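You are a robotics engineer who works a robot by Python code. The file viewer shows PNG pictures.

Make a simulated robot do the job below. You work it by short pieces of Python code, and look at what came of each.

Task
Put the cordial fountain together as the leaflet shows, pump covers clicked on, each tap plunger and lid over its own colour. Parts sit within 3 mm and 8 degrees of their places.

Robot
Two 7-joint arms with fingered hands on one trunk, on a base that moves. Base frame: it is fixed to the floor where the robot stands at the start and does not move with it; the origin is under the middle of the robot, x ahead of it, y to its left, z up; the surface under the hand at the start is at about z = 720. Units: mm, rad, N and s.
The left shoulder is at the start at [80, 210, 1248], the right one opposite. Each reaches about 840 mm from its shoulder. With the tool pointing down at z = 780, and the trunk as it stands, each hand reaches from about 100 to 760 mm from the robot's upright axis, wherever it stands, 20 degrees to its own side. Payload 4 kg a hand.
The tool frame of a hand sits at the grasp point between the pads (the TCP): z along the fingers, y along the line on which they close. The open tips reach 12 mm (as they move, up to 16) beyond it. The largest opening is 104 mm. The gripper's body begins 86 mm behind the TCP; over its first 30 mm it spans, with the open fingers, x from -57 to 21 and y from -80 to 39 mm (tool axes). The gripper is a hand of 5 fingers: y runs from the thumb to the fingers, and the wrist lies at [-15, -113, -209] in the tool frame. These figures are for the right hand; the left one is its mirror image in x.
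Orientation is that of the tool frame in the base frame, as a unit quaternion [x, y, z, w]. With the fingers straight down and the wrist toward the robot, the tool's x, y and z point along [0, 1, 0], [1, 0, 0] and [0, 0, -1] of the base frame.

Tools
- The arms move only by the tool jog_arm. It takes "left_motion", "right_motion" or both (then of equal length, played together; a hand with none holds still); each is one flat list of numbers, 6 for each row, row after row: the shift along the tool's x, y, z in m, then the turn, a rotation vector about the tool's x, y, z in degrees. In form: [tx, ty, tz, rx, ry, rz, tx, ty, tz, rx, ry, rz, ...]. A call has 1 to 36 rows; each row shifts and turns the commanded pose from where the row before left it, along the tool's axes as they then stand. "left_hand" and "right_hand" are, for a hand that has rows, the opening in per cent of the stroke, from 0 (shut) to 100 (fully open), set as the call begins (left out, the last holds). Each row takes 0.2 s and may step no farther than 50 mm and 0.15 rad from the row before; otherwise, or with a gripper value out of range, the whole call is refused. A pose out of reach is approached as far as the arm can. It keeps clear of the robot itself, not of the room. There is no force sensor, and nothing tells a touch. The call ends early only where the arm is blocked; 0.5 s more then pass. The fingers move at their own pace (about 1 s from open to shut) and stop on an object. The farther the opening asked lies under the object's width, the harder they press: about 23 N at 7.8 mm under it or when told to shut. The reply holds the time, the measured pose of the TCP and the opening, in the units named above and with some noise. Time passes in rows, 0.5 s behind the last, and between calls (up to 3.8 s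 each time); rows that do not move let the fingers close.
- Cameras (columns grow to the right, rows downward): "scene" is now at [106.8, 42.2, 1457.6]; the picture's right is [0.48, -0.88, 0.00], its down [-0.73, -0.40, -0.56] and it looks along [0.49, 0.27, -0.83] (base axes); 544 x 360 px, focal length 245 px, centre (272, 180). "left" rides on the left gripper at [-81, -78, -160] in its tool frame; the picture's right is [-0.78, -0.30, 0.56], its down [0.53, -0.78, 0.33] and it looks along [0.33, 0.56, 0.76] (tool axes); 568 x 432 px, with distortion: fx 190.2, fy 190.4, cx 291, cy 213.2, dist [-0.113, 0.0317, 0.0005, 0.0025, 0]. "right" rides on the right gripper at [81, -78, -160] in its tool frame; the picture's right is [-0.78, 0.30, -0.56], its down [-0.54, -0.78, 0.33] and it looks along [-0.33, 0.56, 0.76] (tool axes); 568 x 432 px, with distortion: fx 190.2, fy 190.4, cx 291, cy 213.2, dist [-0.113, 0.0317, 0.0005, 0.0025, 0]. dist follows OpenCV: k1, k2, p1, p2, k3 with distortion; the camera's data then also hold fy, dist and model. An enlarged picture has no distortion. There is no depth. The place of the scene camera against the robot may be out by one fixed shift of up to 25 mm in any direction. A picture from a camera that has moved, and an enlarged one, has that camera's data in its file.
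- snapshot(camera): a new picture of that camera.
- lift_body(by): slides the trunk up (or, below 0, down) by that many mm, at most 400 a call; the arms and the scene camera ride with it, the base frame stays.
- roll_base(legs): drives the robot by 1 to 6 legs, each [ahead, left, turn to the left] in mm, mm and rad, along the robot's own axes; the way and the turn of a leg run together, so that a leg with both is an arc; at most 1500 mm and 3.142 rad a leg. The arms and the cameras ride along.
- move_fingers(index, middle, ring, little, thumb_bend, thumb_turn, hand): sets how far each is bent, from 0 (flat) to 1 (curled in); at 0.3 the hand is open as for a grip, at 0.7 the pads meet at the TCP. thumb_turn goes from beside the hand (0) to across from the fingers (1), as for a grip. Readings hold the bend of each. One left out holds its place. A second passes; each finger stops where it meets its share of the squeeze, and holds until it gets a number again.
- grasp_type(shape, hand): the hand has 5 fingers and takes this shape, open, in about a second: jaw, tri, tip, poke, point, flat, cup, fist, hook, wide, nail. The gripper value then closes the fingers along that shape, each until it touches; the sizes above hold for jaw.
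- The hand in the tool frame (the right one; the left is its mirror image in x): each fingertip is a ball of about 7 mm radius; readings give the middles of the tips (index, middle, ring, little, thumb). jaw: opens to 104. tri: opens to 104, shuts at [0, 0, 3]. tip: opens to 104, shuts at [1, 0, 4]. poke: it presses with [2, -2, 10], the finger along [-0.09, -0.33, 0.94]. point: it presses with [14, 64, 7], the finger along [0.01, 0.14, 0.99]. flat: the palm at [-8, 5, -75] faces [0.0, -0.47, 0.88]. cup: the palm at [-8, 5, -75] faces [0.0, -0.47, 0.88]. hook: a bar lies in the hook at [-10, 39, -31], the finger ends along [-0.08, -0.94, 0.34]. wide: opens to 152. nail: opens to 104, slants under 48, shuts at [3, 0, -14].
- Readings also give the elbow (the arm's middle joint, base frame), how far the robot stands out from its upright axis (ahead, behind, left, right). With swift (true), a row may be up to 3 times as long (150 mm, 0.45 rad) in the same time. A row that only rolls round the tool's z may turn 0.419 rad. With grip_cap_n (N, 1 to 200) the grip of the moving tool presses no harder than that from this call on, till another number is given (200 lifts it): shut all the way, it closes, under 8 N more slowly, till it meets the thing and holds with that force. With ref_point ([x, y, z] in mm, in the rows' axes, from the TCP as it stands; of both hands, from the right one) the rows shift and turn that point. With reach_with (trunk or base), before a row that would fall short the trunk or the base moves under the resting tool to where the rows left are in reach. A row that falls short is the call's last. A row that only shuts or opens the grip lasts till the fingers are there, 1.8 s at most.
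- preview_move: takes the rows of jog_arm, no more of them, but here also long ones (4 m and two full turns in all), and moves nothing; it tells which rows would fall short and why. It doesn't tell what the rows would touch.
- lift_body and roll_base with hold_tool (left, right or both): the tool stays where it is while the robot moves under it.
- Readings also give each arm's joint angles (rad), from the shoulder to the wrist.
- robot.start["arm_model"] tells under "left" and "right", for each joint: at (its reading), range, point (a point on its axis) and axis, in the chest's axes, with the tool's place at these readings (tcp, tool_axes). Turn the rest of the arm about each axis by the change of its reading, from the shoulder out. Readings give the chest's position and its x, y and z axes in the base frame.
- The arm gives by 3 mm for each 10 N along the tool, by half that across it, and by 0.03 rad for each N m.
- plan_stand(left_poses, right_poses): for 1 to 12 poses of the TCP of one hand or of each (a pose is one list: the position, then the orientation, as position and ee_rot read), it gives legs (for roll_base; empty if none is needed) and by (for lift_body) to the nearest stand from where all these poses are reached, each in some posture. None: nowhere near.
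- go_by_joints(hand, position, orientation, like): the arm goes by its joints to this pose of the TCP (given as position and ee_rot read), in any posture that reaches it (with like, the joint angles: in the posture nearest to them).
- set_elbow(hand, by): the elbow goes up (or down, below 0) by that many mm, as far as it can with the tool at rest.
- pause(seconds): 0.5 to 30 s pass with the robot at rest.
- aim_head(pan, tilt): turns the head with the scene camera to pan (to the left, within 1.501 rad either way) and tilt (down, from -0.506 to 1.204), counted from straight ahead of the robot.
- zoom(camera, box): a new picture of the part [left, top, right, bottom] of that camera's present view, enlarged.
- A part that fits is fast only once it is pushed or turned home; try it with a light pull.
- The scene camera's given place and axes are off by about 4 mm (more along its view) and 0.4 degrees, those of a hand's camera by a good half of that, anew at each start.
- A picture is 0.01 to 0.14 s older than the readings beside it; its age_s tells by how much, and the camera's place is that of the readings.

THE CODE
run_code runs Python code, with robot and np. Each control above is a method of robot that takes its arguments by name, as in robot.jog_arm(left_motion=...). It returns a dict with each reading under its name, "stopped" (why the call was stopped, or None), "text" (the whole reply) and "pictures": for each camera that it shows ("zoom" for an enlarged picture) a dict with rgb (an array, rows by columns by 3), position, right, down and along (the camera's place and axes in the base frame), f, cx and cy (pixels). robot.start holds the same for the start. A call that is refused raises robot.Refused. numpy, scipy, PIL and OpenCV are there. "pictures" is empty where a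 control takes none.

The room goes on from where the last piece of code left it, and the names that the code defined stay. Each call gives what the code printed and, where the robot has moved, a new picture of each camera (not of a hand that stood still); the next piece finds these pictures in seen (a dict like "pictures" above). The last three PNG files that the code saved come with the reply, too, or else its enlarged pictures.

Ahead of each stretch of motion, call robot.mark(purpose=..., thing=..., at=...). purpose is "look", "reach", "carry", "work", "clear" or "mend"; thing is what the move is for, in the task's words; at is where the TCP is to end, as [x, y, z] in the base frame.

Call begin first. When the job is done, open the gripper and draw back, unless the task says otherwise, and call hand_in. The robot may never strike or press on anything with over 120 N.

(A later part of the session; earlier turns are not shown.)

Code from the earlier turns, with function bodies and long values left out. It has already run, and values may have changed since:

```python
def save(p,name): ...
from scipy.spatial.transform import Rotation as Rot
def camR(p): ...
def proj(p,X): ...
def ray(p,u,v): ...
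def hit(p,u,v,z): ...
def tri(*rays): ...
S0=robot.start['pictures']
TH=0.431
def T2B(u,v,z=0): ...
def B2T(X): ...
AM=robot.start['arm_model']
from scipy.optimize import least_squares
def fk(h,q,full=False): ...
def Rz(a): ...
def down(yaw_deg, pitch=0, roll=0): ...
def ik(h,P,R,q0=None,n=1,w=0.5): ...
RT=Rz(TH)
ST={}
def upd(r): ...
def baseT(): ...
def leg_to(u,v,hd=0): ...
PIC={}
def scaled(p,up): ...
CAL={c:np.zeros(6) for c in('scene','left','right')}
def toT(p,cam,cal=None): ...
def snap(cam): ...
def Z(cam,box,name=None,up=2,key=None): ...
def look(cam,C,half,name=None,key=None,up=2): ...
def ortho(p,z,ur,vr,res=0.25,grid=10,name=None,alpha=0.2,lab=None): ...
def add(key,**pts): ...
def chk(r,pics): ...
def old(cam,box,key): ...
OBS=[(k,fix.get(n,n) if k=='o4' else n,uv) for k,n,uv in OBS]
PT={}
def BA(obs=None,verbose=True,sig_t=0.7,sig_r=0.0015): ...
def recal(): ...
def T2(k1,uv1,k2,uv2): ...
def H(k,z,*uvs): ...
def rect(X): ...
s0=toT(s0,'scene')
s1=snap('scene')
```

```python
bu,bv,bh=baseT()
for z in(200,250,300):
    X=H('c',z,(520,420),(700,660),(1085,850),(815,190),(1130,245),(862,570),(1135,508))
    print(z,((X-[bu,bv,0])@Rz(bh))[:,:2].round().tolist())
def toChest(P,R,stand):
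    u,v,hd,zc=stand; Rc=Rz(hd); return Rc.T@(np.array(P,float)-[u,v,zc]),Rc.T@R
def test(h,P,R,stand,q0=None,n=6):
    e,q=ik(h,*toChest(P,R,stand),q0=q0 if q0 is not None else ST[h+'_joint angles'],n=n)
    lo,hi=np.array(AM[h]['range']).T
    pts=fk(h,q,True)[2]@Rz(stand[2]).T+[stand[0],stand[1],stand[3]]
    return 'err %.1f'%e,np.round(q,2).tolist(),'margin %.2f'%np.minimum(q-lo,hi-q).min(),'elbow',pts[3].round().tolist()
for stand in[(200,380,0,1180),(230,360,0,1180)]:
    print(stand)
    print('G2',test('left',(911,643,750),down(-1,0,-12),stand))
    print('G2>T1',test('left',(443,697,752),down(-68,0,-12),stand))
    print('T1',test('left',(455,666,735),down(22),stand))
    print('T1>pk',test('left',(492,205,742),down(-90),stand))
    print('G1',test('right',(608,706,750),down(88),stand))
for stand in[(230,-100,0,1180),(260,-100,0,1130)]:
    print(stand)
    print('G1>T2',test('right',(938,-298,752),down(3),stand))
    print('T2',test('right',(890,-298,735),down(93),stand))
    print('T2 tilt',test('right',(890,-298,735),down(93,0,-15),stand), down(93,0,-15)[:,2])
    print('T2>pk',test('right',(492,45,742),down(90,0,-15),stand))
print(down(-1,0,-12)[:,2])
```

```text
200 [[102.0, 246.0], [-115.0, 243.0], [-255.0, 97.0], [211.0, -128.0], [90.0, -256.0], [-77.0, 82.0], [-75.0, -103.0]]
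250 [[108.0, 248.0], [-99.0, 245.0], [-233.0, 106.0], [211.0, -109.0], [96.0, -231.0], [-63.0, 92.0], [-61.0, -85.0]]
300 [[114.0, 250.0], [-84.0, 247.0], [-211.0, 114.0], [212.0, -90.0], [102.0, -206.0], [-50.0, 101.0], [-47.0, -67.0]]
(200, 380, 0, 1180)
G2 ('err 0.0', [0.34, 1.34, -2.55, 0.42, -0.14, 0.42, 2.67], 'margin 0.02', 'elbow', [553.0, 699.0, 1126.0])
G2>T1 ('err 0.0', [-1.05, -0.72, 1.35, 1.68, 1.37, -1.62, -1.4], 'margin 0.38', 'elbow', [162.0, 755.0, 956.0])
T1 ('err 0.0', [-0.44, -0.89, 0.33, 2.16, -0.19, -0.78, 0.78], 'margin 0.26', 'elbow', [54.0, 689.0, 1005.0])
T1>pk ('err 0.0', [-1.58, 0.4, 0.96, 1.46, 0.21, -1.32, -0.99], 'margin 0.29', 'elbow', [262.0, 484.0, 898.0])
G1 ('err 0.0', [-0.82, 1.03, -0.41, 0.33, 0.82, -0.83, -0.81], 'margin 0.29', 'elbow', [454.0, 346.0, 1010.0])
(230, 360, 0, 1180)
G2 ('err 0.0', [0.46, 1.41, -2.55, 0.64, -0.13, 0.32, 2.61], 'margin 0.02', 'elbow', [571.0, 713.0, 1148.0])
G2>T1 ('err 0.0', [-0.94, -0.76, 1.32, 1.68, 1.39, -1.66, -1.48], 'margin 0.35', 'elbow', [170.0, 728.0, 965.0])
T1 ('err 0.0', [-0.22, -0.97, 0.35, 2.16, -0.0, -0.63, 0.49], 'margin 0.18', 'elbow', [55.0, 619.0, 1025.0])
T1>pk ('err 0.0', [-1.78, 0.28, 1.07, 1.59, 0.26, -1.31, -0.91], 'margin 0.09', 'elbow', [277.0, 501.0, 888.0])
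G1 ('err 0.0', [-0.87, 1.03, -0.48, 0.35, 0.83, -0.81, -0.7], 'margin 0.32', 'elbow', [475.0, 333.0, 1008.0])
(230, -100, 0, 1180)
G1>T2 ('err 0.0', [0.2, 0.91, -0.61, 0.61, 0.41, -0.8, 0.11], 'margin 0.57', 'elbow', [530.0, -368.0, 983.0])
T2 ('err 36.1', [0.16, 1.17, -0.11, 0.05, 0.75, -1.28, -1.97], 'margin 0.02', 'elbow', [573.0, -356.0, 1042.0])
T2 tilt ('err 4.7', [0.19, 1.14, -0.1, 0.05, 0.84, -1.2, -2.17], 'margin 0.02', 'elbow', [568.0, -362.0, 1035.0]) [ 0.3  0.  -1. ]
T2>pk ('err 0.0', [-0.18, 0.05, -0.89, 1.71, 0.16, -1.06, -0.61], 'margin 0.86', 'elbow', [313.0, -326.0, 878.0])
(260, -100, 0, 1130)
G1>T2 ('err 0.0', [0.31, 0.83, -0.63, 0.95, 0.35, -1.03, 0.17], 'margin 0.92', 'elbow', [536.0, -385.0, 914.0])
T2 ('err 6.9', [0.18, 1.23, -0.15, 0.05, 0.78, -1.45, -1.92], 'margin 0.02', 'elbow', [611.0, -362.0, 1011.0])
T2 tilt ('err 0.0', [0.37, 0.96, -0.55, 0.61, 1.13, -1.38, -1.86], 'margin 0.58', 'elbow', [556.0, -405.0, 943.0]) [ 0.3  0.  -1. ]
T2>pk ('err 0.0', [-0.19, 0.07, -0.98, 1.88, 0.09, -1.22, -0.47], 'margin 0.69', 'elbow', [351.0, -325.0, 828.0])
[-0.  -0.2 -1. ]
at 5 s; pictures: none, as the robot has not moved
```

```python
from scipy.spatial.transform import Slerp
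LOG=[]
def rpose(h):
    return RT.T@np.array(ST[h+'_position']),RT.T@Rot.from_quat(ST[h+'_ee_rot']).as_matrix()
CMD={'left':None,'right':None}
def pose(h): return CMD[h] if CMD[h] is not None else rpose(h)
def slerp(Ra,Rb,t): return Ra@Rot.from_rotvec(t*Rot.from_matrix(Ra.T@Rb).as_rotvec()).as_matrix()
def W(P,R=None,v=42,r=60): return dict(P=np.array(P,float),R=R,v=v,r=r)
def dense(start,wps):
    N=[dict(P=start[0],R=start[1],v=42,r=0)]
    for w in wps:
        w=dict(w); w['R']=N[-1]['R'] if w['R'] is None else w['R']; N.append(w)
    def at(i,t): return N[i]['P']*(1-t)+N[i+1]['P']*t,slerp(N[i]['R'],N[i+1]['R'],t)
    L=[max(np.linalg.norm(N[i+1]['P']-N[i]['P']),1e-6) for i in range(len(N)-1)]
    out=[]
    for i in range(len(L)):
        t0=0 if i==0 else min(N[i]['r']/L[i],0.5); t1=1 if i==len(L)-1 else 1-min(N[i+1]['r']/L[i],0.5)
        for t in np.linspace(t0,t1,30): out.append(at(i,t)+(N[i+1]['v'],))
        if i<len(L)-1 and N[i+1]['r']>0:
            A=at(i,t1);B=(N[i+1]['P'],N[i+1]['R']);C=at(i+1,min(N[i+1]['r']/L[i+1],0.5))
            for t in np.linspace(0,1,20)[1:-1]:
                out.append(((1-t)**2*A[0]+2*t*(1-t)*B[0]+t*t*C[0],slerp(slerp(A[1],B[1],t),slerp(B[1],C[1],t),t),N[i+1]['v']*(1-t)+N[i+2]['v']*t))
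    return out
def timing(D,acc=22):
    dp=np.array([np.linalg.norm(b[0]-a[0]) for a,b in zip(D,D[1:])]); dr=np.array([Rot.from_matrix(a[1].T@b[1]).magnitude() for a,b in zip(D,D[1:])])
    ds=np.maximum(np.maximum(dp,dr*320),1e-9)
    vm=np.array([d[2] for d in D],float); vm[0]=vm[-1]=0
    vm[1:-1]=np.minimum(44,vm[1:-1]*np.maximum(1,ds[1:]/np.maximum(dp[1:],1e-6)))
    for i in range(len(ds)): vm[i+1]=min(vm[i+1],np.sqrt(vm[i]**2+2*acc*ds[i]))
    for i in range(len(ds))[::-1]: vm[i]=min(vm[i],np.sqrt(vm[i+1]**2+2*acc*ds[i]))
    return np.r_[0,np.cumsum(2*ds/np.maximum(vm[1:]+vm[:-1],1e-6))]
def sample(D,T,n):
    out=[]
    for t in np.linspace(0,T[-1],n+1):
        i=min(np.searchsorted(T,t,side='right')-1,len(D)-2); a=np.clip((t-T[i])/max(T[i+1]-T[i],1e-9),0,1)
        out.append((D[i][0]*(1-a)+D[i+1][0]*a,slerp(D[i][1],D[i+1][1],a)))
    return out
def rows_of(S):
    return np.array([np.r_[a[1].T@(b[0]-a[0])/1000,np.degrees(Rot.from_matrix(a[1].T@b[1]).as_rotvec())] for a,b in zip(S,S[1:])])
def plan(**hw):
    Ds={h:dense(pose(h),w) for h,w in hw.items() if w}; Ts={h:timing(D) for h,D in Ds.items()}
    n=int(max(1,np.ceil(max(T[-1] for T in Ts.values()))))
    return {h:sample(Ds[h],Ts[h],n) for h in Ds},n
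def ypr(R):
    yaw=np.degrees(np.arctan2(R[1,1],R[0,1])); e=Rot.from_matrix(down(yaw).T@R).as_euler('XYZ',degrees=True); return np.array([yaw,e[0],e[1]])
def show(*hs):
    for h in hs or('left','right'):
        P,R=rpose(h); s='%s P %s ypr %s open %.1f'%(h,P,ypr(R),ST[h+'_opening'])
        if CMD[h] is not None: s+=' | read-cmd %s %s'%(P-CMD[h][0],np.degrees(Rot.from_matrix(R@CMD[h][1].T).as_rotvec()))
        print(s,'elbow',(RT.T@np.array(ST[h+'_elbow'])).round(),'q',np.round(ST[h+'_joint angles'],2).tolist())
    print('t',ST['time'],'chest z',ST['chest position'][2],'stopped',ST['stopped'])
def tips(h):
    P,R=rpose(h); return np.array(ST[h+'_fingertips'])@R.T+P
def preview(**hw):
    S,n=plan(**hw); kw={}
    for h in S:
        s=S[h] if n<=36 else [S[h][i] for i in np.round(np.linspace(0,n,37)).astype(int)]
        kw[h+'_motion']=[float(x) for x in rows_of(s).ravel()]
    r=robot.preview_move(**kw); print(n,'rows:',' / '.join(l for l in r['text'].split('\n') if 'fingertips' not in l)); return r['text'].startswith('every row')
def go(left=None,right=None,lg=None,rg=None,pre=0,post=0,check=True,quiet=False,**kw):
    S,n=plan(left=left,right=right)
    if check and n>3 and not preview(left=left,right=right): raise RuntimeError('not in reach')
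    rows={h:np.vstack([np.zeros((pre,6)),rows_of(S[h]),np.zeros((post,6))]) for h in S}; N=n+pre+post
    for i in range(0,N,36):
        a={h+'_motion':[float(x) for x in rows[h][i:i+36].ravel()] for h in S}
        if i==0:
            if lg is not None: a['left_hand']=float(lg)
            if rg is not None: a['right_hand']=float(rg)
        r=upd(robot.jog_arm(**a,**kw))
        if r['stopped']:
            print('STOPPED',r['stopped'])
            for h in S: CMD[h]=None
            show(*S); raise RuntimeError('stopped')
    for h in S:
        CMD[h]=S[h][-1]; LOG.append((h,ST['time'],CMD[h],rpose(h),snap(h)['raw']))
    if not quiet: show(*S)
    return r
def grip(h,pct,cap=None,n=1):
    kw={} if cap is None else dict(grip_cap_n=cap)
    r=upd(robot.jog_arm(**{h+'_motion':[0.]*6*n,h+'_hand':float(pct)},**kw)); show(h); print(np.array(ST[h+'_fingertips']).tolist()); return r
def mark(purpose,thing,P): robot.mark(purpose=purpose,thing=thing,at=[float(x) for x in RT@np.array(P,float)])
def roll(u,v,hd=0,via=None,**kw):
    r=upd(robot.roll_base(legs=[leg_to(u,v,hd)],**kw)); CMD['left']=CMD['right']=None; print('base',np.round(baseT(),3),r['stopped']); return r
def lift(z,**kw):
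    r=upd(robot.lift_body(by=float(z-ST['chest position'][2]),**kw)); CMD['left']=CMD['right']=None; print('chest',ST['chest position'][2],r['stopped']); return r
mark('reach','drip grate (back left)',(540,750,1146))
roll(235,380); show()
```

```text
base [228.7 380.7  -0. ] None
left P [ 535.6  743.8 1146. ] ypr [-0.2  0.3 -0.2] open 103.8 elbow [ 271.  855. 1113.] q [-1.46, -1.16, 2.47, 2.23, 1.5, -1.91, 0.27]
right P [ 796.   385.3 1110.2] ypr [-0.2  0.2  0. ] open 103.3 elbow [ 575.  180. 1112.] q [-0.09, 1.15, -0.65, 1.42, 0.26, -1.86, 0.72]
t 7.4 chest z 1248.7 stopped None
at 7 s; pictures: scene, right, left
```

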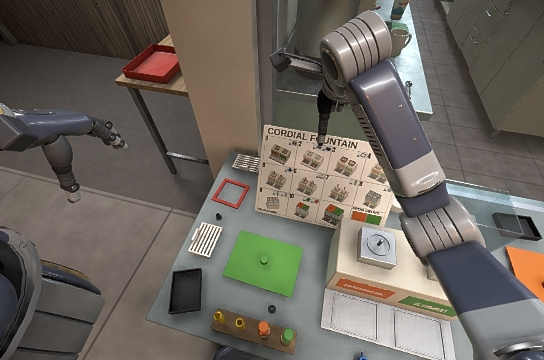

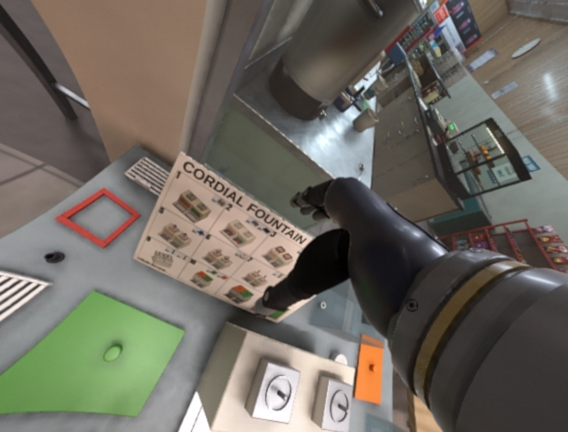

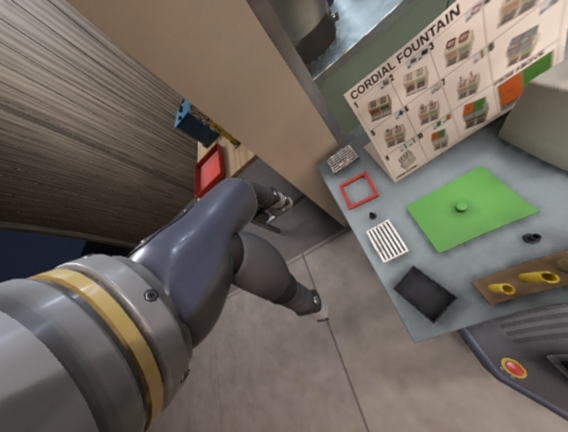

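```python
look('scene',(700,620,740),(270,130,20),'a',key='h_s')
Z('left',[320,130,480,330],'b',key='h_l')
Z('right',[0,140,200,340],'c',key='h_r')
```

```text
at 7 s; pictures: a.png, b.png, c.png
```

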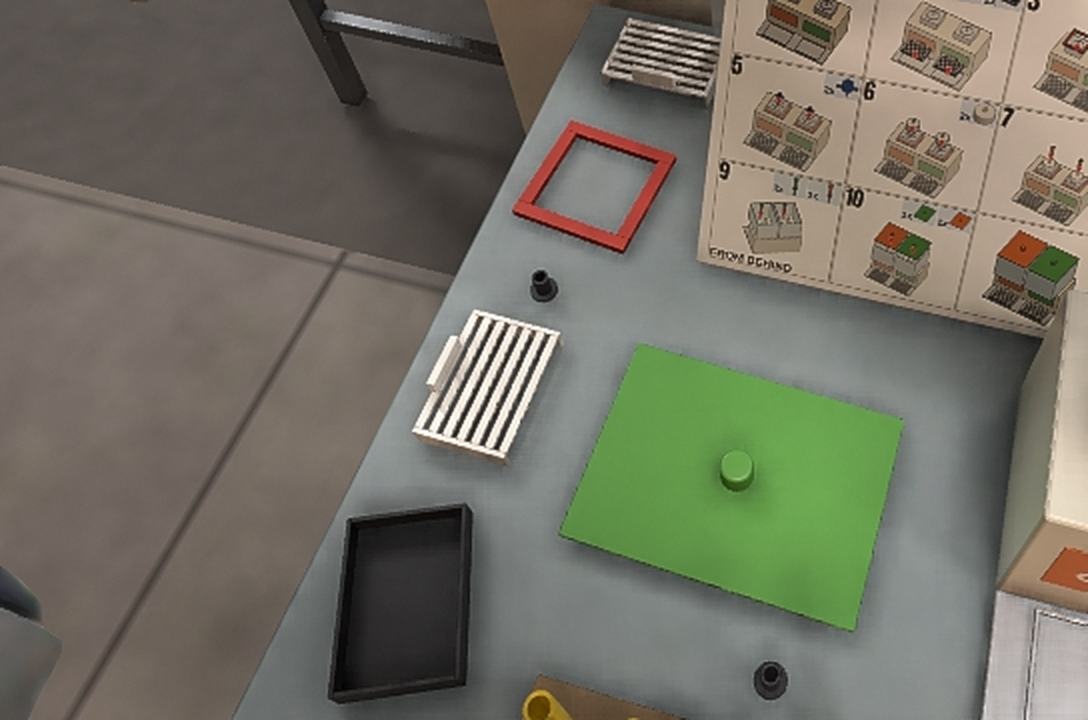

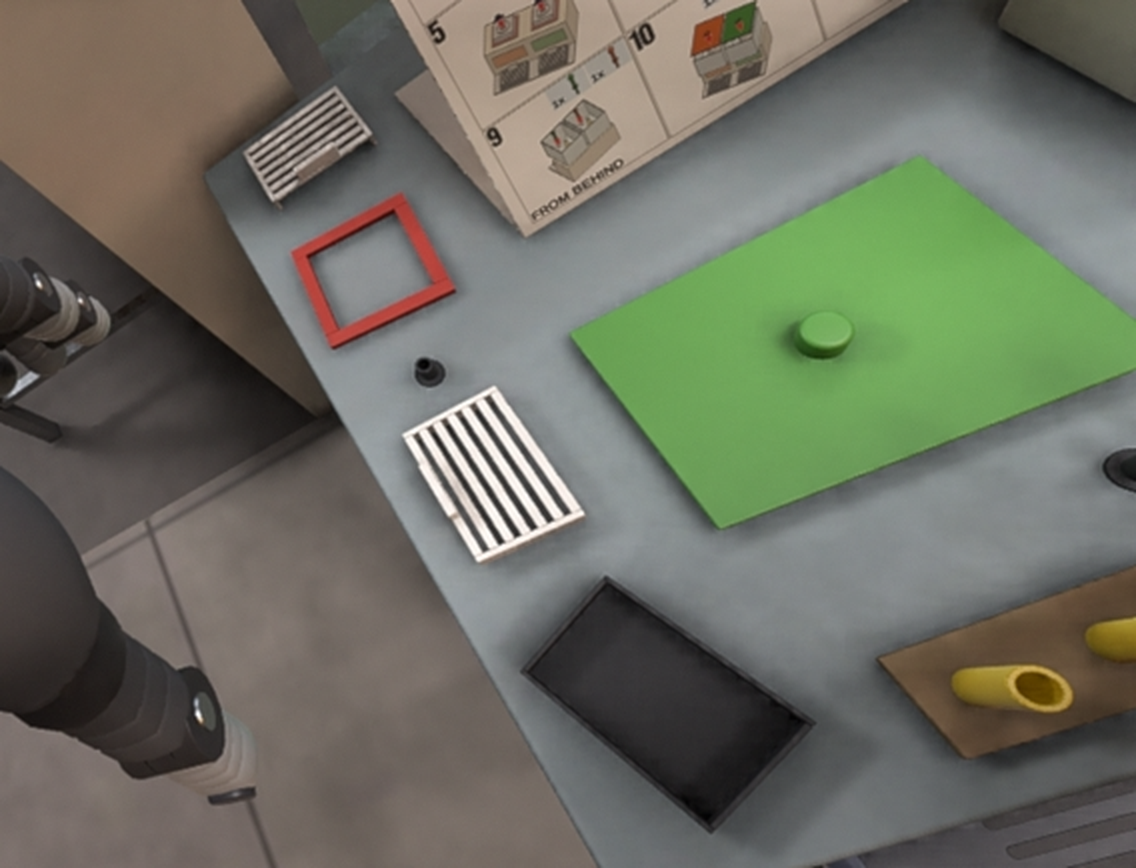

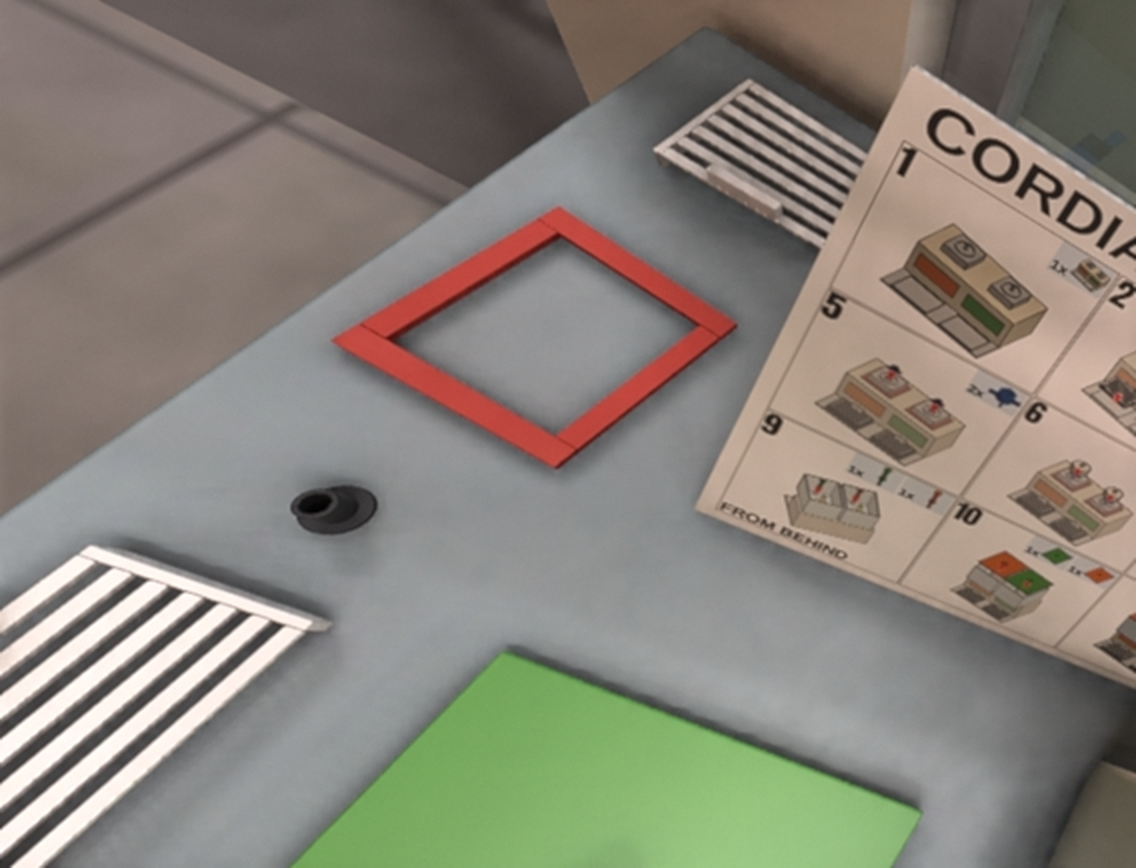

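```python
add('h_s',G2BL=(628,20),G2FL=(602,71),K1BL=(572,121),K1BR=(676,155),K1FR=(624,247),K1FL=(513,209),S1=(540,276),G1BL=(475,310),G1BR=(560,332),G1FR=(505,457),G1FL=(413,432),gBL=(641,344),gBR=(903,419),gFR=(855,630),gFL=(560,534),T1BL=(347,518),T1BR=(468,504),T1FR=(461,679),T1FL=(329,695),S2=(772,673),tu1=(539,704),gk=(737,464))
add('h_l',G2BL=(243,151),G2FL=(273,203),G2BR=(335,85),G2FR=(373,132),K1BL=(292,252),K1BR=(401,193),K1FR=(454,289),K1FL=(333,346),S1=(424,364),G1BL=(402,435),G1BR=(495,386),G1FR=(585,514),G1FL=(480,561),gBL=(571,334),gBR=(920,155),gFL=(722,528),T1BL=(522,672),T1BR=(606,576),T1FR=(816,723),T1FL=(712,832),tu1=(1039,689),gk=(826,329))
add('h_r',G2BL=(749,80),G2FL=(653,151),K1BL=(558,207),K1BR=(736,325),K1FR=(556,468),K1FL=(333,341),S1=(314,504),G1BL=(91,545),G1BR=(314,619),gBL=(504,652),gBR=(920,813),lfTL=(916,67))
add('lf_l',lfTL=(532,439))
add('G2_l',G2BL=(386,373),G2BR=(680,146),G2FR=(767,336),G2FL=(456,567),K1BR=(845,550)); add('G2_s',G2BL=(533,158),G2FL=(385,373),K1BL=(243,561),K1BR=(668,694))
add('G1_s',G1BL=(541,91),G1BR=(886,172),G1FR=(599,636),G1FL=(232,543)); add('G1_l',G1BL=(294,272),G1BR=(620,79),G1FR=(843,614),G1FL=(479,805))
add('T1_s',T1BL=(414,123),T1BR=(777,78),T1FR=(697,545),T1FL=(295,597),tu1=(852,552))
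add('pkL_s',pLBL=(333,93),pLBR=(858,221),pLFR=(784,620),pLFL=(227,474));add('pkL_l',pLBL=(108,456),pLBR=(620,173),pLFR=(978,420),pLFL=(383,709))
OBS=[o for o in OBS if not(o[0] in('g1_scene','g1_left') and o[1][:2] in('G1','T1')) and not(o[0]=='g1_right' and o[1]=='oBL')]
np.set_printoptions(precision=2,suppress=True,linewidth=180)
cal,P_,pe=BA(); CAL.update(cal); PT.update(P_); recal()
np.set_printoptions(precision=1,suppress=True,linewidth=180)
def pr(*pre):
    for n in PT:
        if n.startswith(pre): print(n,PT[n],end='; ')
    print()
pr('G','T1','K1','pin','pL','a','S','g','lf')
```

```text
f1_scene rms 1.9 []
f1_left rms 1.2 []
f1_right rms 1.0 []
o1 rms 1.1 []
o2 rms 1.3 []
o3 rms 1.3 []
o4 rms 1.4 []
o5 rms 1.2 []
o6 rms 1.5 []
o7 rms 0.8 []
g1_scene rms 1.6 [('K1FR', 5)]
g1_left rms 1.4 []
g1_right rms 1.5 []
h_s rms 1.5 []
h_l rms 1.4 []
h_r rms 1.0 []
lf_l rms 0.1 []
G2_l rms 0.8 []
G2_s rms 0.6 []
G1_s rms 1.7 []
G1_l rms 1.6 []
T1_s rms 0.8 []
pkL_s rms 1.4 []
pkL_l rms 2.2 []
scene [ 3.24  0.53 -2.89] [-0.09 -0.06  0.1 ]
left [-2.18  0.02  3.55] [ 0.08  0.16 -0.16]
right [ 0.96  1.68 -1.96] [ 0.11 -0.16  0.05]
shift [-1.22 -5.4   1.13] []
pinL [631.  205.4 937.9]; pinR [629.4  45.8 937.3]; aFL [458.5 290.1 729.5]; aFR [455.4 -37.2 728.1]; gBR [655.8 370.3 730.2]; gFR [508.6 377.4 730.4]; lfTR [899.8 137.6 984.4]; gBL [666.4 576.5 729.7]; gFL [518.3 583.4 731.3]; S1 [696.1 667.3 742.1]; S2 [468.2 421.9 744.9]; T1BR [519.4 650.3 742.2]; T1FL [389.  683.3 741.9]; T1BL [489.8 723.3 742.6]; T1FR [418.7 609.7 740.5]; K1FL [757.  718.  728.6]; K1FR [744.  616.  729.2]; G1BL [659.3 708.4 736.8]; G1BR [657.7 637.  736.4]; G1FR [556.9 639.6 735.6]; G1FL [558.2 710.9 736.6]; K1BR [845.9 603.4 726.7]; G2BL [982.9 693.2 735.5]; G2FL [911.3 695.1 735.4]; K1BL [859.3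 705.3 727.2]; gk [587.8 477.3 750.1]; G2BR [977.9 592.6 737.6]; G2FR [904.5 593.7 739.6]; lfTL [900.1 554.6 985.3]; pLBL [546.9 262.4 735.9]; pLBR [545.9 150.4 736.3]; pLFR [465.  150.7 735.5]; pLFL [466.  262.6 735.3];
at 7 s; pictures: none, as the robot has not moved
```

```python
Rg2=down(-1.6,0,-12)
Lw=[W((860,655,880),Rg2),W((905,642,795),Rg2,v=30)]
Rw=[W((600,120,1050),down(45)),W((470,-20,980),down(80))]
preview(left=Lw); preview(right=Rw); preview(left=Lw,right=Rw)
S,n=plan(left=Lw); q=ST['left_joint angles']
for P,R in S['left']:
    e,q=ik('left',*toChest(P,R,baseT()+(1249,)),q0=q); print(P,round(e,1),np.round(q,2).tolist())
```

```text
16 rows: left hand would fall short: row 9, 10, 11, 12, 13, 14, 15, 16 (row 9: joint 1, 2 at its end (1 is at the shoulder); short by 26.0 mm and 0.017 rad; another posture of the arm reaches the last pose; with reach_with the robot looks for a place from which the rows are in reach)
15 rows: right hand would fall short: row 14, 15 (row 14: joint 1, 6 at its end (1 is at the shoulder); short by 26.0 mm and 0.07 rad; another posture of the arm reaches the last pose; with reach_with the robot looks for a place from which the rows are in reach)
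16 rows: left hand would fall short: row 9, 10, 11, 12, 13, 14, 15, 16 (row 9: joint 1, 2 at its end (1 is at the shoulder); short by 26.0 mm and 0.017 rad; another posture of the arm reaches the last pose; with reach_with the robot looks for a place from which the rows are in reach) / right hand would fall short: row 15, 16 (row 15: joint 1, 6 at its end (1 is at the shoulder); short by 28.0 mm and 0.087 rad; another posture of the arm reaches the last pose; with reach_with the robot looks for a place from which the rows are in reach)
[ 535.6  743.8 1146. ] 0.0 [-1.53, -1.13, 2.51, 2.22, 1.46, -1.97, 0.28]
[ 544.   741.5 1139.1] 0.0 [-1.54, -1.11, 2.48, 2.21, 1.42, -1.95, 0.27]
[ 565.   735.7 1121.9] 0.0 [-1.58, -1.06, 2.4, 2.2, 1.32, -1.89, 0.27]
[ 594.7  727.6 1097.6] 0.0 [-1.64, -1.0, 2.29, 2.17, 1.19, -1.81, 0.26]
[ 624.5  719.4 1073.1] 0.0 [-1.69, -0.95, 2.2, 2.11, 1.07, -1.73, 0.25]
[ 654.3  711.3 1048.6] 0.0 [-1.75, -0.9, 2.13, 2.04, 0.98, -1.64, 0.24]
[ 684.2  703.1 1024.2] 0.0 [-1.81, -0.87, 2.08, 1.95, 0.91, -1.55, 0.23]
[714.  694.9 999.7] 0.0 [-1.85, -0.9, 1.98, 1.84, 0.9, -1.41, 0.26]
[743.9 686.8 975.2] 0.6 [-1.85, -1.13, 1.7, 1.73, 1.03, -1.11, 0.41]
[773.7 678.6 950.8] 17.4 [-1.85, -1.13, 1.6, 1.66, 1.05, -0.91, 0.41]
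[803.5 670.5 926.3] 37.2 [-1.85, -1.05, 1.57, 1.59, 1.01, -0.79, 0.36]
[832.3 662.6 901.7] 57.7 [-1.85, -0.95, 1.57, 1.53, 0.96, -0.69, 0.3]
[856.1 656.  876.5] 76.1 [-1.85, -0.85, 1.57, 1.47, 0.92, -0.6, 0.25]
[874.5 650.8 851.2] 91.6 [-1.85, -0.78, 1.57, 1.42, 0.88, -0.52, 0.2]
[888.4 646.8 826.4] 104.7 [-1.85, -0.71, 1.57, 1.38, 0.84, -0.46, 0.17]
[900.5 643.3 803.5] 117.1 [-1.85, -0.66, 1.57, 1.33, 0.81, -0.4, 0.13]
[905. 642. 795.] 122.0 [-1.85, -0.64, 1.57, 1.32, 0.8, -0.38, 0.12]
at 7 s; pictures: scene
```

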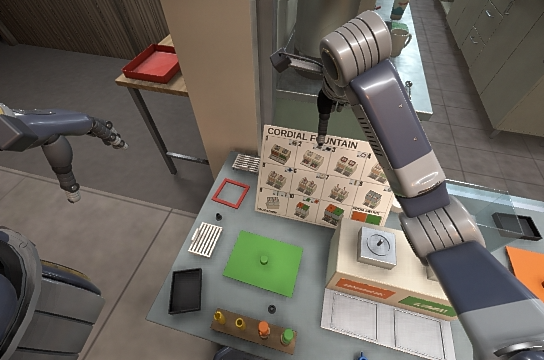

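```python
def ikc(h,P,R,stand,q0,wc=6.0):
    m=AM[h]; lo,hi=np.array(m['range']).T; Pc,Rc=toChest(P,R,stand); mid=(lo+hi)/2; half=(hi-lo)/2
    def f(q):
        p,r=fk(h,q); return np.r_[p-Pc,200*Rot.from_matrix(Rc.T@r).as_rotvec(),wc*((q-mid)/half)**3]
    o=least_squares(f,np.clip(q0,lo+.03,hi-.03),bounds=(lo+.02,hi-.02),max_nfev=80)
    q=o.x; pts=fk(h,q,True)[2]@Rz(stand[2]).T+[stand[0],stand[1],stand[3]]
    return np.linalg.norm(o.fun[:6]),q,np.minimum(q-lo,hi-q).min(),pts[3]
QN=np.array([0.4,0.8,-0.65,1.3,0.3,-1.2,0.3])
def tc(name,h,P,R,stand,q0=QN):
    e,q,m,el=ikc(h,P,R,stand,q0); print(name,'err %.1f'%e,np.round(q,2).tolist(),'margin %.2f'%m,'elbow',el.round()); return q
for zc in(1249,1190):
    st=baseT()+(zc,); print(zc)
    q=tc('pre','left',(850,660,900),Rg2,st)
    q=tc('G2','left',(911,643,752),Rg2,st,q)
    q=tc('mid','left',(650,690,830),down(-30,0,-12),st,q)
    q=tc('G2>T1','left',(443,697,752),down(-68,0,-12),st,q)
    q=tc('T1','left',(455,666,735),down(22),st,q)
    q=tc('mid','left',(480,450,900),down(-45),st,q)
    q=tc('T1>pk','left',(492,205,742),down(-90),st,q)
    q=tc('wait','right',(500,0,980),down(45),st)
    q=tc('G1','right',(608,706,750),down(88),st,q)
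```

```text
1249
pre err 0.0 [0.83, 0.86, -1.01, 1.2, 0.85, -1.05, 0.11] margin 0.96 elbow [ 446.  763. 1045.]
G2 err 0.3 [0.29, 0.87, -0.27, 0.35, 0.71, -0.66, -0.45] margin 0.32 elbow [ 515.  656. 1040.]
mid err 0.1 [1.06, 0.27, -0.51, 1.53, 0.79, -1.58, -0.93] margin 0.43 elbow [331. 650. 954.]
G2>T1 err 0.1 [-0.92, -0.68, 1.17, 1.54, 1.3, -1.5, -1.59] margin 0.47 elbow [ 175.  733. 1019.]
T1 err 0.1 [0.73, -0.77, 0.05, 1.93, 0.46, -0.59, -0.67] margin 0.38 elbow [ 141.  441. 1047.]
mid err 0.2 [-0.61, -0.52, 0.12, 2.4, 0.22, -1.26, -0.25] margin 0.16 elbow [171. 684. 997.]
T1>pk err 0.0 [-0.27, 0.25, -0.85, 1.33, 0.54, -0.94, -0.61] margin 1.07 elbow [372. 587. 954.]
wait err 10.5 [1.85, 0.61, -0.96, 1.96, 1.32, -1.99, -0.98] margin 0.02 elbow [247.  19. 994.]
G1 err 27.4 [1.85, -1.02, -1.58, 0.55, -0.55, -0.7, -1.3] margin 0.02 elbow [ 358.  421. 1091.]
1190
pre err 0.0 [0.88, 1.04, -1.14, 1.28, 0.99, -1.1, 0.24] margin 0.91 elbow [ 456.  797. 1030.]
G2 err 0.0 [0.45, 0.87, -0.65, 0.64, 0.8, -0.8, -0.17] margin 0.61 elbow [500. 694. 982.]
mid err 0.1 [1.27, 0.41, -0.8, 1.65, 0.93, -1.63, -0.72] margin 0.38 elbow [326. 696. 908.]
G2>T1 err 45.8 [1.85, 0.41, -1.31, 1.49, 1.02, -1.99, -1.53] margin 0.02 elbow [259. 695. 911.]
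T1 err 0.1 [0.76, -0.83, 0.05, 2.14, 0.4, -0.74, -0.61] margin 0.32 elbow [ 137.  427. 1002.]
mid err 0.3 [-0.85, -0.34, 0.35, 2.54, 0.25, -1.58, -0.14] margin 0.02 elbow [226. 673. 912.]
T1>pk err 0.0 [-0.12, 0.34, -1.06, 1.5, 0.56, -1.07, -0.44] margin 0.93 elbow [401. 596. 903.]
wait err 0.3 [1.85, 0.8, -0.9, 2.01, 1.56, -1.98, -0.81] margin 0.02 elbow [235. -25. 971.]
G1 err 0.1 [-0.76, 0.97, -0.73, 0.48, 0.98, -0.8, -0.64] margin 0.45 elbow [ 489.  325. 1007.]
at 7 s; pictures: none, as the robot has not moved
```

```python
def stand(): return baseT()+(ST['chest position'][2],)
def fkT(h,q,st=None):
    st=st or stand(); P,R,pts=fk(h,q,True); o=np.array([st[0],st[1],st[3]]); Rc=Rz(st[2]); return Rc@P+o,Rc@R,pts@Rc.T+o
def jsim(h,q1,n=8):
    q0=np.array(ST[h+'_joint angles']); s=1 if h=='right' else -1
    for t in np.linspace(0,1,n+1):
        P,R,pts=fkT(h,q0*(1-t)+q1*t); print('%.2f'%t,'tcp',P.round(),'ypr',ypr(R).round(),'cam',(P+R@[81*s,-78,-160]).round(),'elb',pts[3].round())
e,q1=ik('left',*toChest((800,680,900),Rg2,stand()),q0=[0.3,0.6,-0.4,1.3,0.6,-1.1,-0.3]); print(e,np.round(q1,2).tolist()); jsim('left',q1)
for P,y in [((520,40,980),30),((560,60,1000),45),((540,60,960),60)]:
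    preview(right=[W((640,200,1060),down(y/2)),W(P,down(y))])
```

```text
0.0004441255624425066 [0.57, 0.54, -0.27, 1.39, 0.51, -1.34, -0.21]
0.00 tcp [ 531.  744. 1145.] ypr [-0.  0. -0.] cam [ 453.  663. 1305.] elb [ 266.  855. 1113.]
0.12 tcp [ 507.  767. 1051.] ypr [  9.  11. -13.] cam [ 472.  719. 1238.] elb [ 208.  805. 1063.]
0.25 tcp [485. 747. 959.] ypr [ 13.  21. -26.] cam [ 477.  742. 1154.] elb [ 178.  740. 1022.]
0.38 tcp [488. 692. 885.] ypr [ 12.  26. -38.] cam [ 487.  727. 1078.] elb [180. 672. 988.]
0.50 tcp [527. 625. 844.] ypr [  8.  25. -47.] cam [ 519.  687. 1030.] elb [211. 617. 964.]
0.62 tcp [595. 575. 836.] ypr [  4.  19. -50.] cam [ 571.  644. 1018.] elb [264. 585. 950.]
0.75 tcp [675. 562. 852.] ypr [  1.  11. -45.] cam [ 630.  616. 1034.] elb [326. 583. 947.]
0.88 tcp [748. 596. 876.] ypr [ -1.   4. -32.] cam [ 683.  612. 1059.] elb [384. 613. 957.]
1.00 tcp [800. 680. 900.] ypr [ -2.  -0. -12.] cam [ 721.  636. 1073.] elb [423. 669. 981.]
13 rows: every row is in reach
12 rows: every row is in reach
13 rows: every row is in reach
at 7 s; pictures: scene
```

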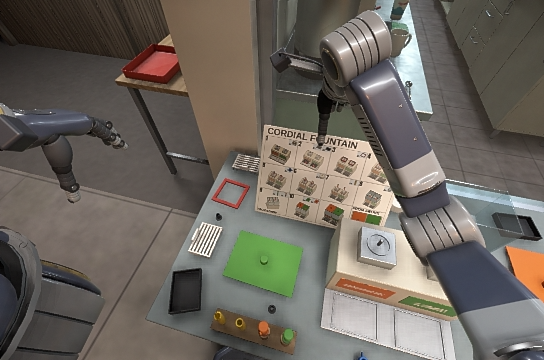

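```python
def gbj(h,P,R,like=None):
    kw={} if like is None else dict(like=[float(x) for x in like])
    r=upd(robot.go_by_joints(hand=h,position=[float(x) for x in RT@np.array(P,float)],orientation=[float(x) for x in Rot.from_matrix(RT@R).as_quat()],**kw))
    CMD[h]=(np.array(P,float),R) if not r['stopped'] else None; show(h); return r
mark('clear','right hand out of the way of the drip grate and tray',(560,20,1000))
go(right=[W((560,20,1000),down(50))],rg=35)
mark('reach','drip grate (back left)',(908,643,753))
e,q1=ik('left',*toChest((760,690,950),Rg2,stand()),q0=[0.3,0.5,-0.3,1.5,0.6,-1.3,-0.2]); print(np.round(q1,2).tolist())
gbj('left',(760,690,950),Rg2,q1)
Lw=[W((865,652,860),Rg2),W((906,642,790),Rg2,v=30)]
preview(left=Lw)
```

```text
13 rows: every row is in reach
right P [ 557.3   19.9 1003.3] ypr [49.8  0.   0.1] open 36.6 | read-cmd [-2.7 -0.1  3.3] [ 0.1  0.1 -0.2] elbow [ 283.   -9. 1010.] q [1.63, 0.69, -0.91, 1.92, 1.35, -1.93, -0.9]
t 10.9 chest z 1252.4 stopped None
[0.58, 0.52, -0.18, 1.6, 0.5, -1.55, -0.22]
left P [759.6 689.9 949.9] ypr [ -1.6   0.1 -12.2] open 103.8 | read-cmd [-0.4 -0.1 -0.1] [-0.2  0.1  0. ] elbow [418. 667. 979.] q [0.6, 0.51, -0.2, 1.62, 0.51, -1.56, -0.21]
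t 16.5 chest z 1248.7 stopped None
8 rows: every row is in reach
at 16 s; pictures: scene, right, left
```

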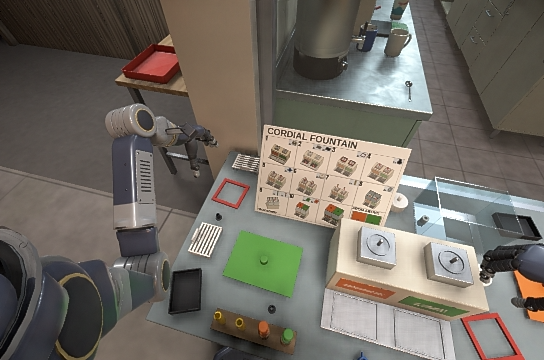

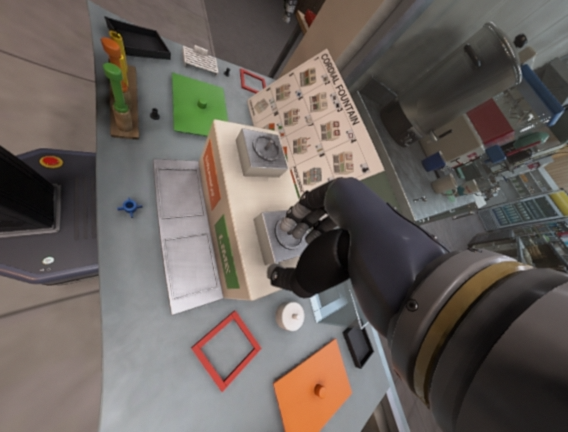

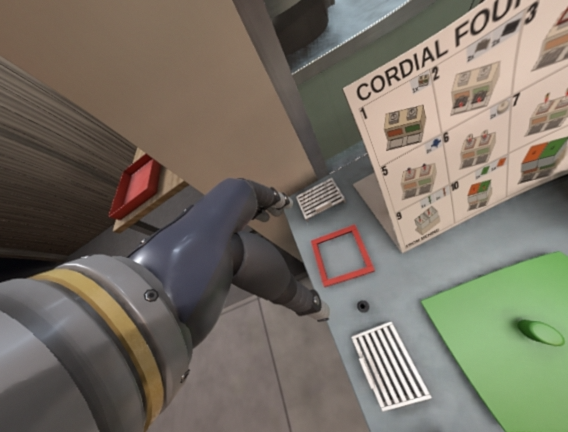

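```python
Z('right',[110,110,310,320],'a',key='i_r')
Z('left',[290,165,470,415],'b',key='i_l')
Z('right',[185,290,375,432],'c',key='i_r2')
```

```text
at 16 s; pictures: a.png, b.png, c.png
```

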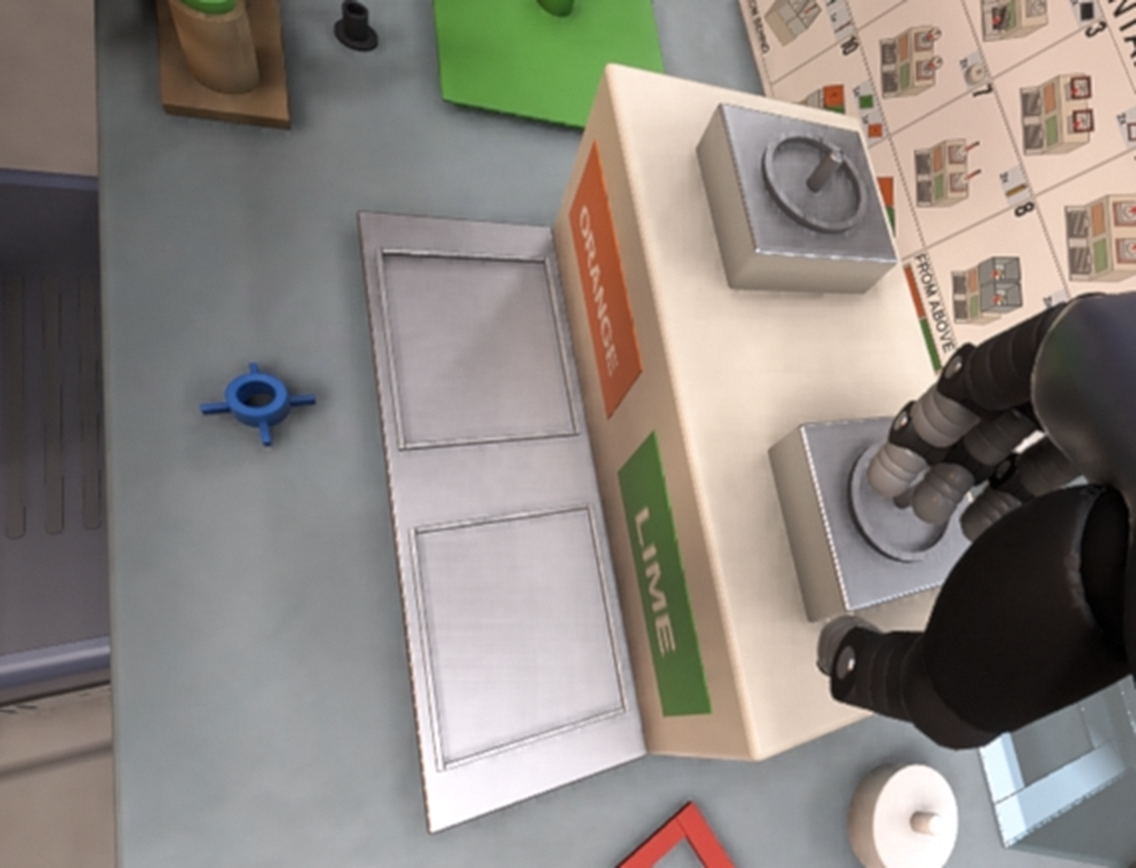

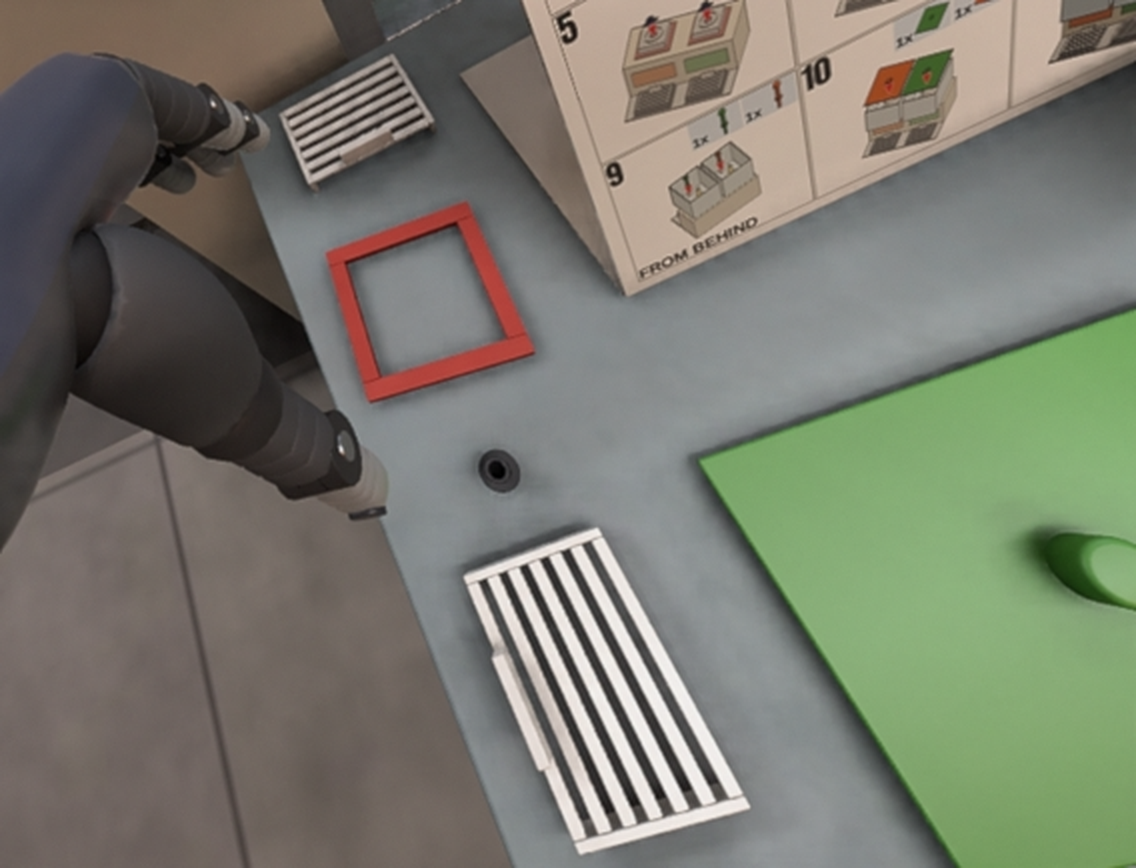

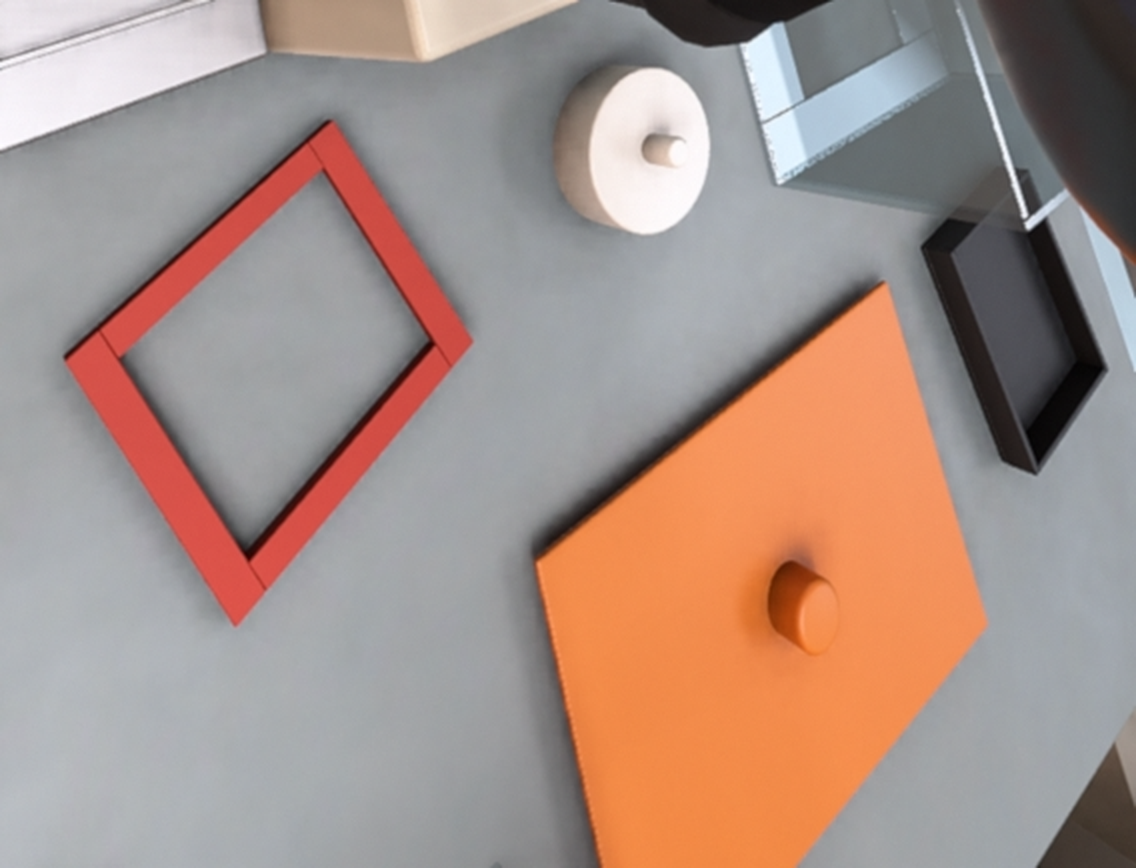

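```python
add('i_r',pinL=(838,155),LFL=(722,104),LBL=(860,129),LBR=(896,261),LFR=(753,251),RFL=(802,424),RFR=(849,610),aFL=(361,211),aFR=(431,832),I1=(256,392),C2=(933,824),K2BL=(692,802),S2=(355,8),pLFL=(385,254),pLBL=(543,262),pLBR=(574,433),pLFR=(404,442),gFR=(443,97))
add('i_l',G2BL=(278,115),G2BR=(393,54),G2FR=(434,119),G2FL=(310,184),K1BL=(327,253),K1BR=(468,202),K1FR=(533,350),K1FL=(370,401),S1=(499,469),G1BL=(464,576),G1BR=(598,528),G1FR=(751,807),G1FL=(581,853),gBL=(699,460))
add('i_r2',K2BL=(331,121),K2BR=(472,342),K2FR=(236,626),K2FL=(67,358),C2=(676,152),oBL=(886,283),oFL=(539,562),oBR=(988,624),T2FL=(924,248),T2FR=(1037,473),T2BR=(1108,369))
np.set_printoptions(precision=2,suppress=True,linewidth=180)
cal,P_,pe=BA(); CAL.update(cal); PT.update(P_); recal()
np.set_printoptions(precision=1,suppress=True,linewidth=180)
pr('G','T','K','pin','pL','a','C')
go(left=[W((865,652,860),Rg2),W((907,642,785),Rg2,v=30)],lg=32)
print(ST['left_fingertips']); print(tips('left'))
look('left',(935,643,745),(50,55,15),'a',key='j_l')
look('scene',(920,643,760),(60,60,40),'b',key='j_s')
```

```text
f1_scene rms 2.0 []
f1_left rms 1.1 []
f1_right rms 1.3 []
o1 rms 4.8 [('T2FL', 16)]
o2 rms 1.4 []
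o3 rms 1.4 []
o4 rms 1.2 []
o5 rms 1.0 []
o6 rms 1.8 []
o7 rms 1.3 []
g1_scene rms 1.8 [('K1FR', 6)]
g1_left rms 1.4 []
g1_right rms 1.7 []
h_s rms 1.4 []
h_l rms 1.3 []
h_r rms 1.4 []
lf_l rms 0.1 []
G2_l rms 0.9 []
G2_s rms 0.7 []
G1_s rms 2.1 []
G1_l rms 1.5 []
T1_s rms 0.9 []
pkL_s rms 2.0 []
pkL_l rms 1.9 []
i_r rms 2.0 []
i_l rms 1.2 []
i_r2 rms 1.9 [('T2FL', 5)]
scene [ 3.87  0.54 -3.35] [-0.07 -0.08  0.13]
left [-2.38 -0.17  3.83] [ 0.04  0.13 -0.11]
right [ 0.91  1.24 -1.27] [ 0.05 -0.22  0.08]
shift [-0.3  -4.93  1.35] []
pinL [632.1 204.8 937.6]; pinR [630.4  45.2 937.4]; aFL [459.4 289.6 729.7]; aFR [456.4 -37.9 728. ]; T2BL [ 935.  -241.6  744.7]; T2BR [ 958.4 -356.9  733.3]; T2FR [ 873.4 -359.   739.7]; C2 [ 696.  -129.5  770.1]; C1 [901.1  78.9 769.7]; T1BR [520.3 650.1 741.5]; T1FL [389.7 683.1 741.2]; T1BL [490.7 723.2 741.8]; K2BR [ 610.2 -169.   724.5]; K2FR [ 513.5 -204.6  723.3]; K2FL [ 478.  -107.1  724. ]; K2BL [575.  -71.9 722.2]; T1FR [419.4 609.4 739.9]; K1FL [758.4 718.3 727.3]; K1FR [746.  616.8 726.5]; G1BL [660.5 708.3 735.9]; G1BR [658.7 636.7 735.9]; G1FR [557.4 638.9 736. ]; G1FL [559.  710.6 736.1]; K1BR [847.1 603.2 726.1]; G2BL [985.  693.5 734.2]; G2FL [912.6 695.  734.8]; K1BL [860.8 705.4 726.3]; G2BR [979.2 592.3 737.3]; G2FR [908.2 594.  736.7]; pLBL [548.  261.7 734.6]; pLBR [547.2 149.4 735.4]; pLFR [465.9 150.1 735.3]; pLFL [467.1 261.9 734.2]; T2FL [ 851.4 -243.8  736.3]; 
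8 rows: every row is in reach
left P [905.3 640.8 783.8] ypr [ -1.6   0.1 -12.2] open 34.3 | read-cmd [-1.7 -1.2 -1.2] [-0.2  0.1  0. ] elbow [ 497.  655. 1020.] q [0.31, 0.78, -0.22, 0.61, 0.56, -0.81, -0.33]
t 18.7 chest z 1248.7 stopped None
[[-6.0, 23.1, 4.3], [11.0, 24.1, 3.9], [26.4, 24.7, -0.1], [42.5, 25.8, -11.6], [-0.4, -24.2, 3.9]]
[[928.2 633.4 780.8]
 [929.7 650.1 777.6]
 [930.7 665.9 778.3]
 [932.3 684.1 786.1]
 [881.1 640.2 780.1]]
at 19 s; pictures: scene, left, a.png, b.png
```

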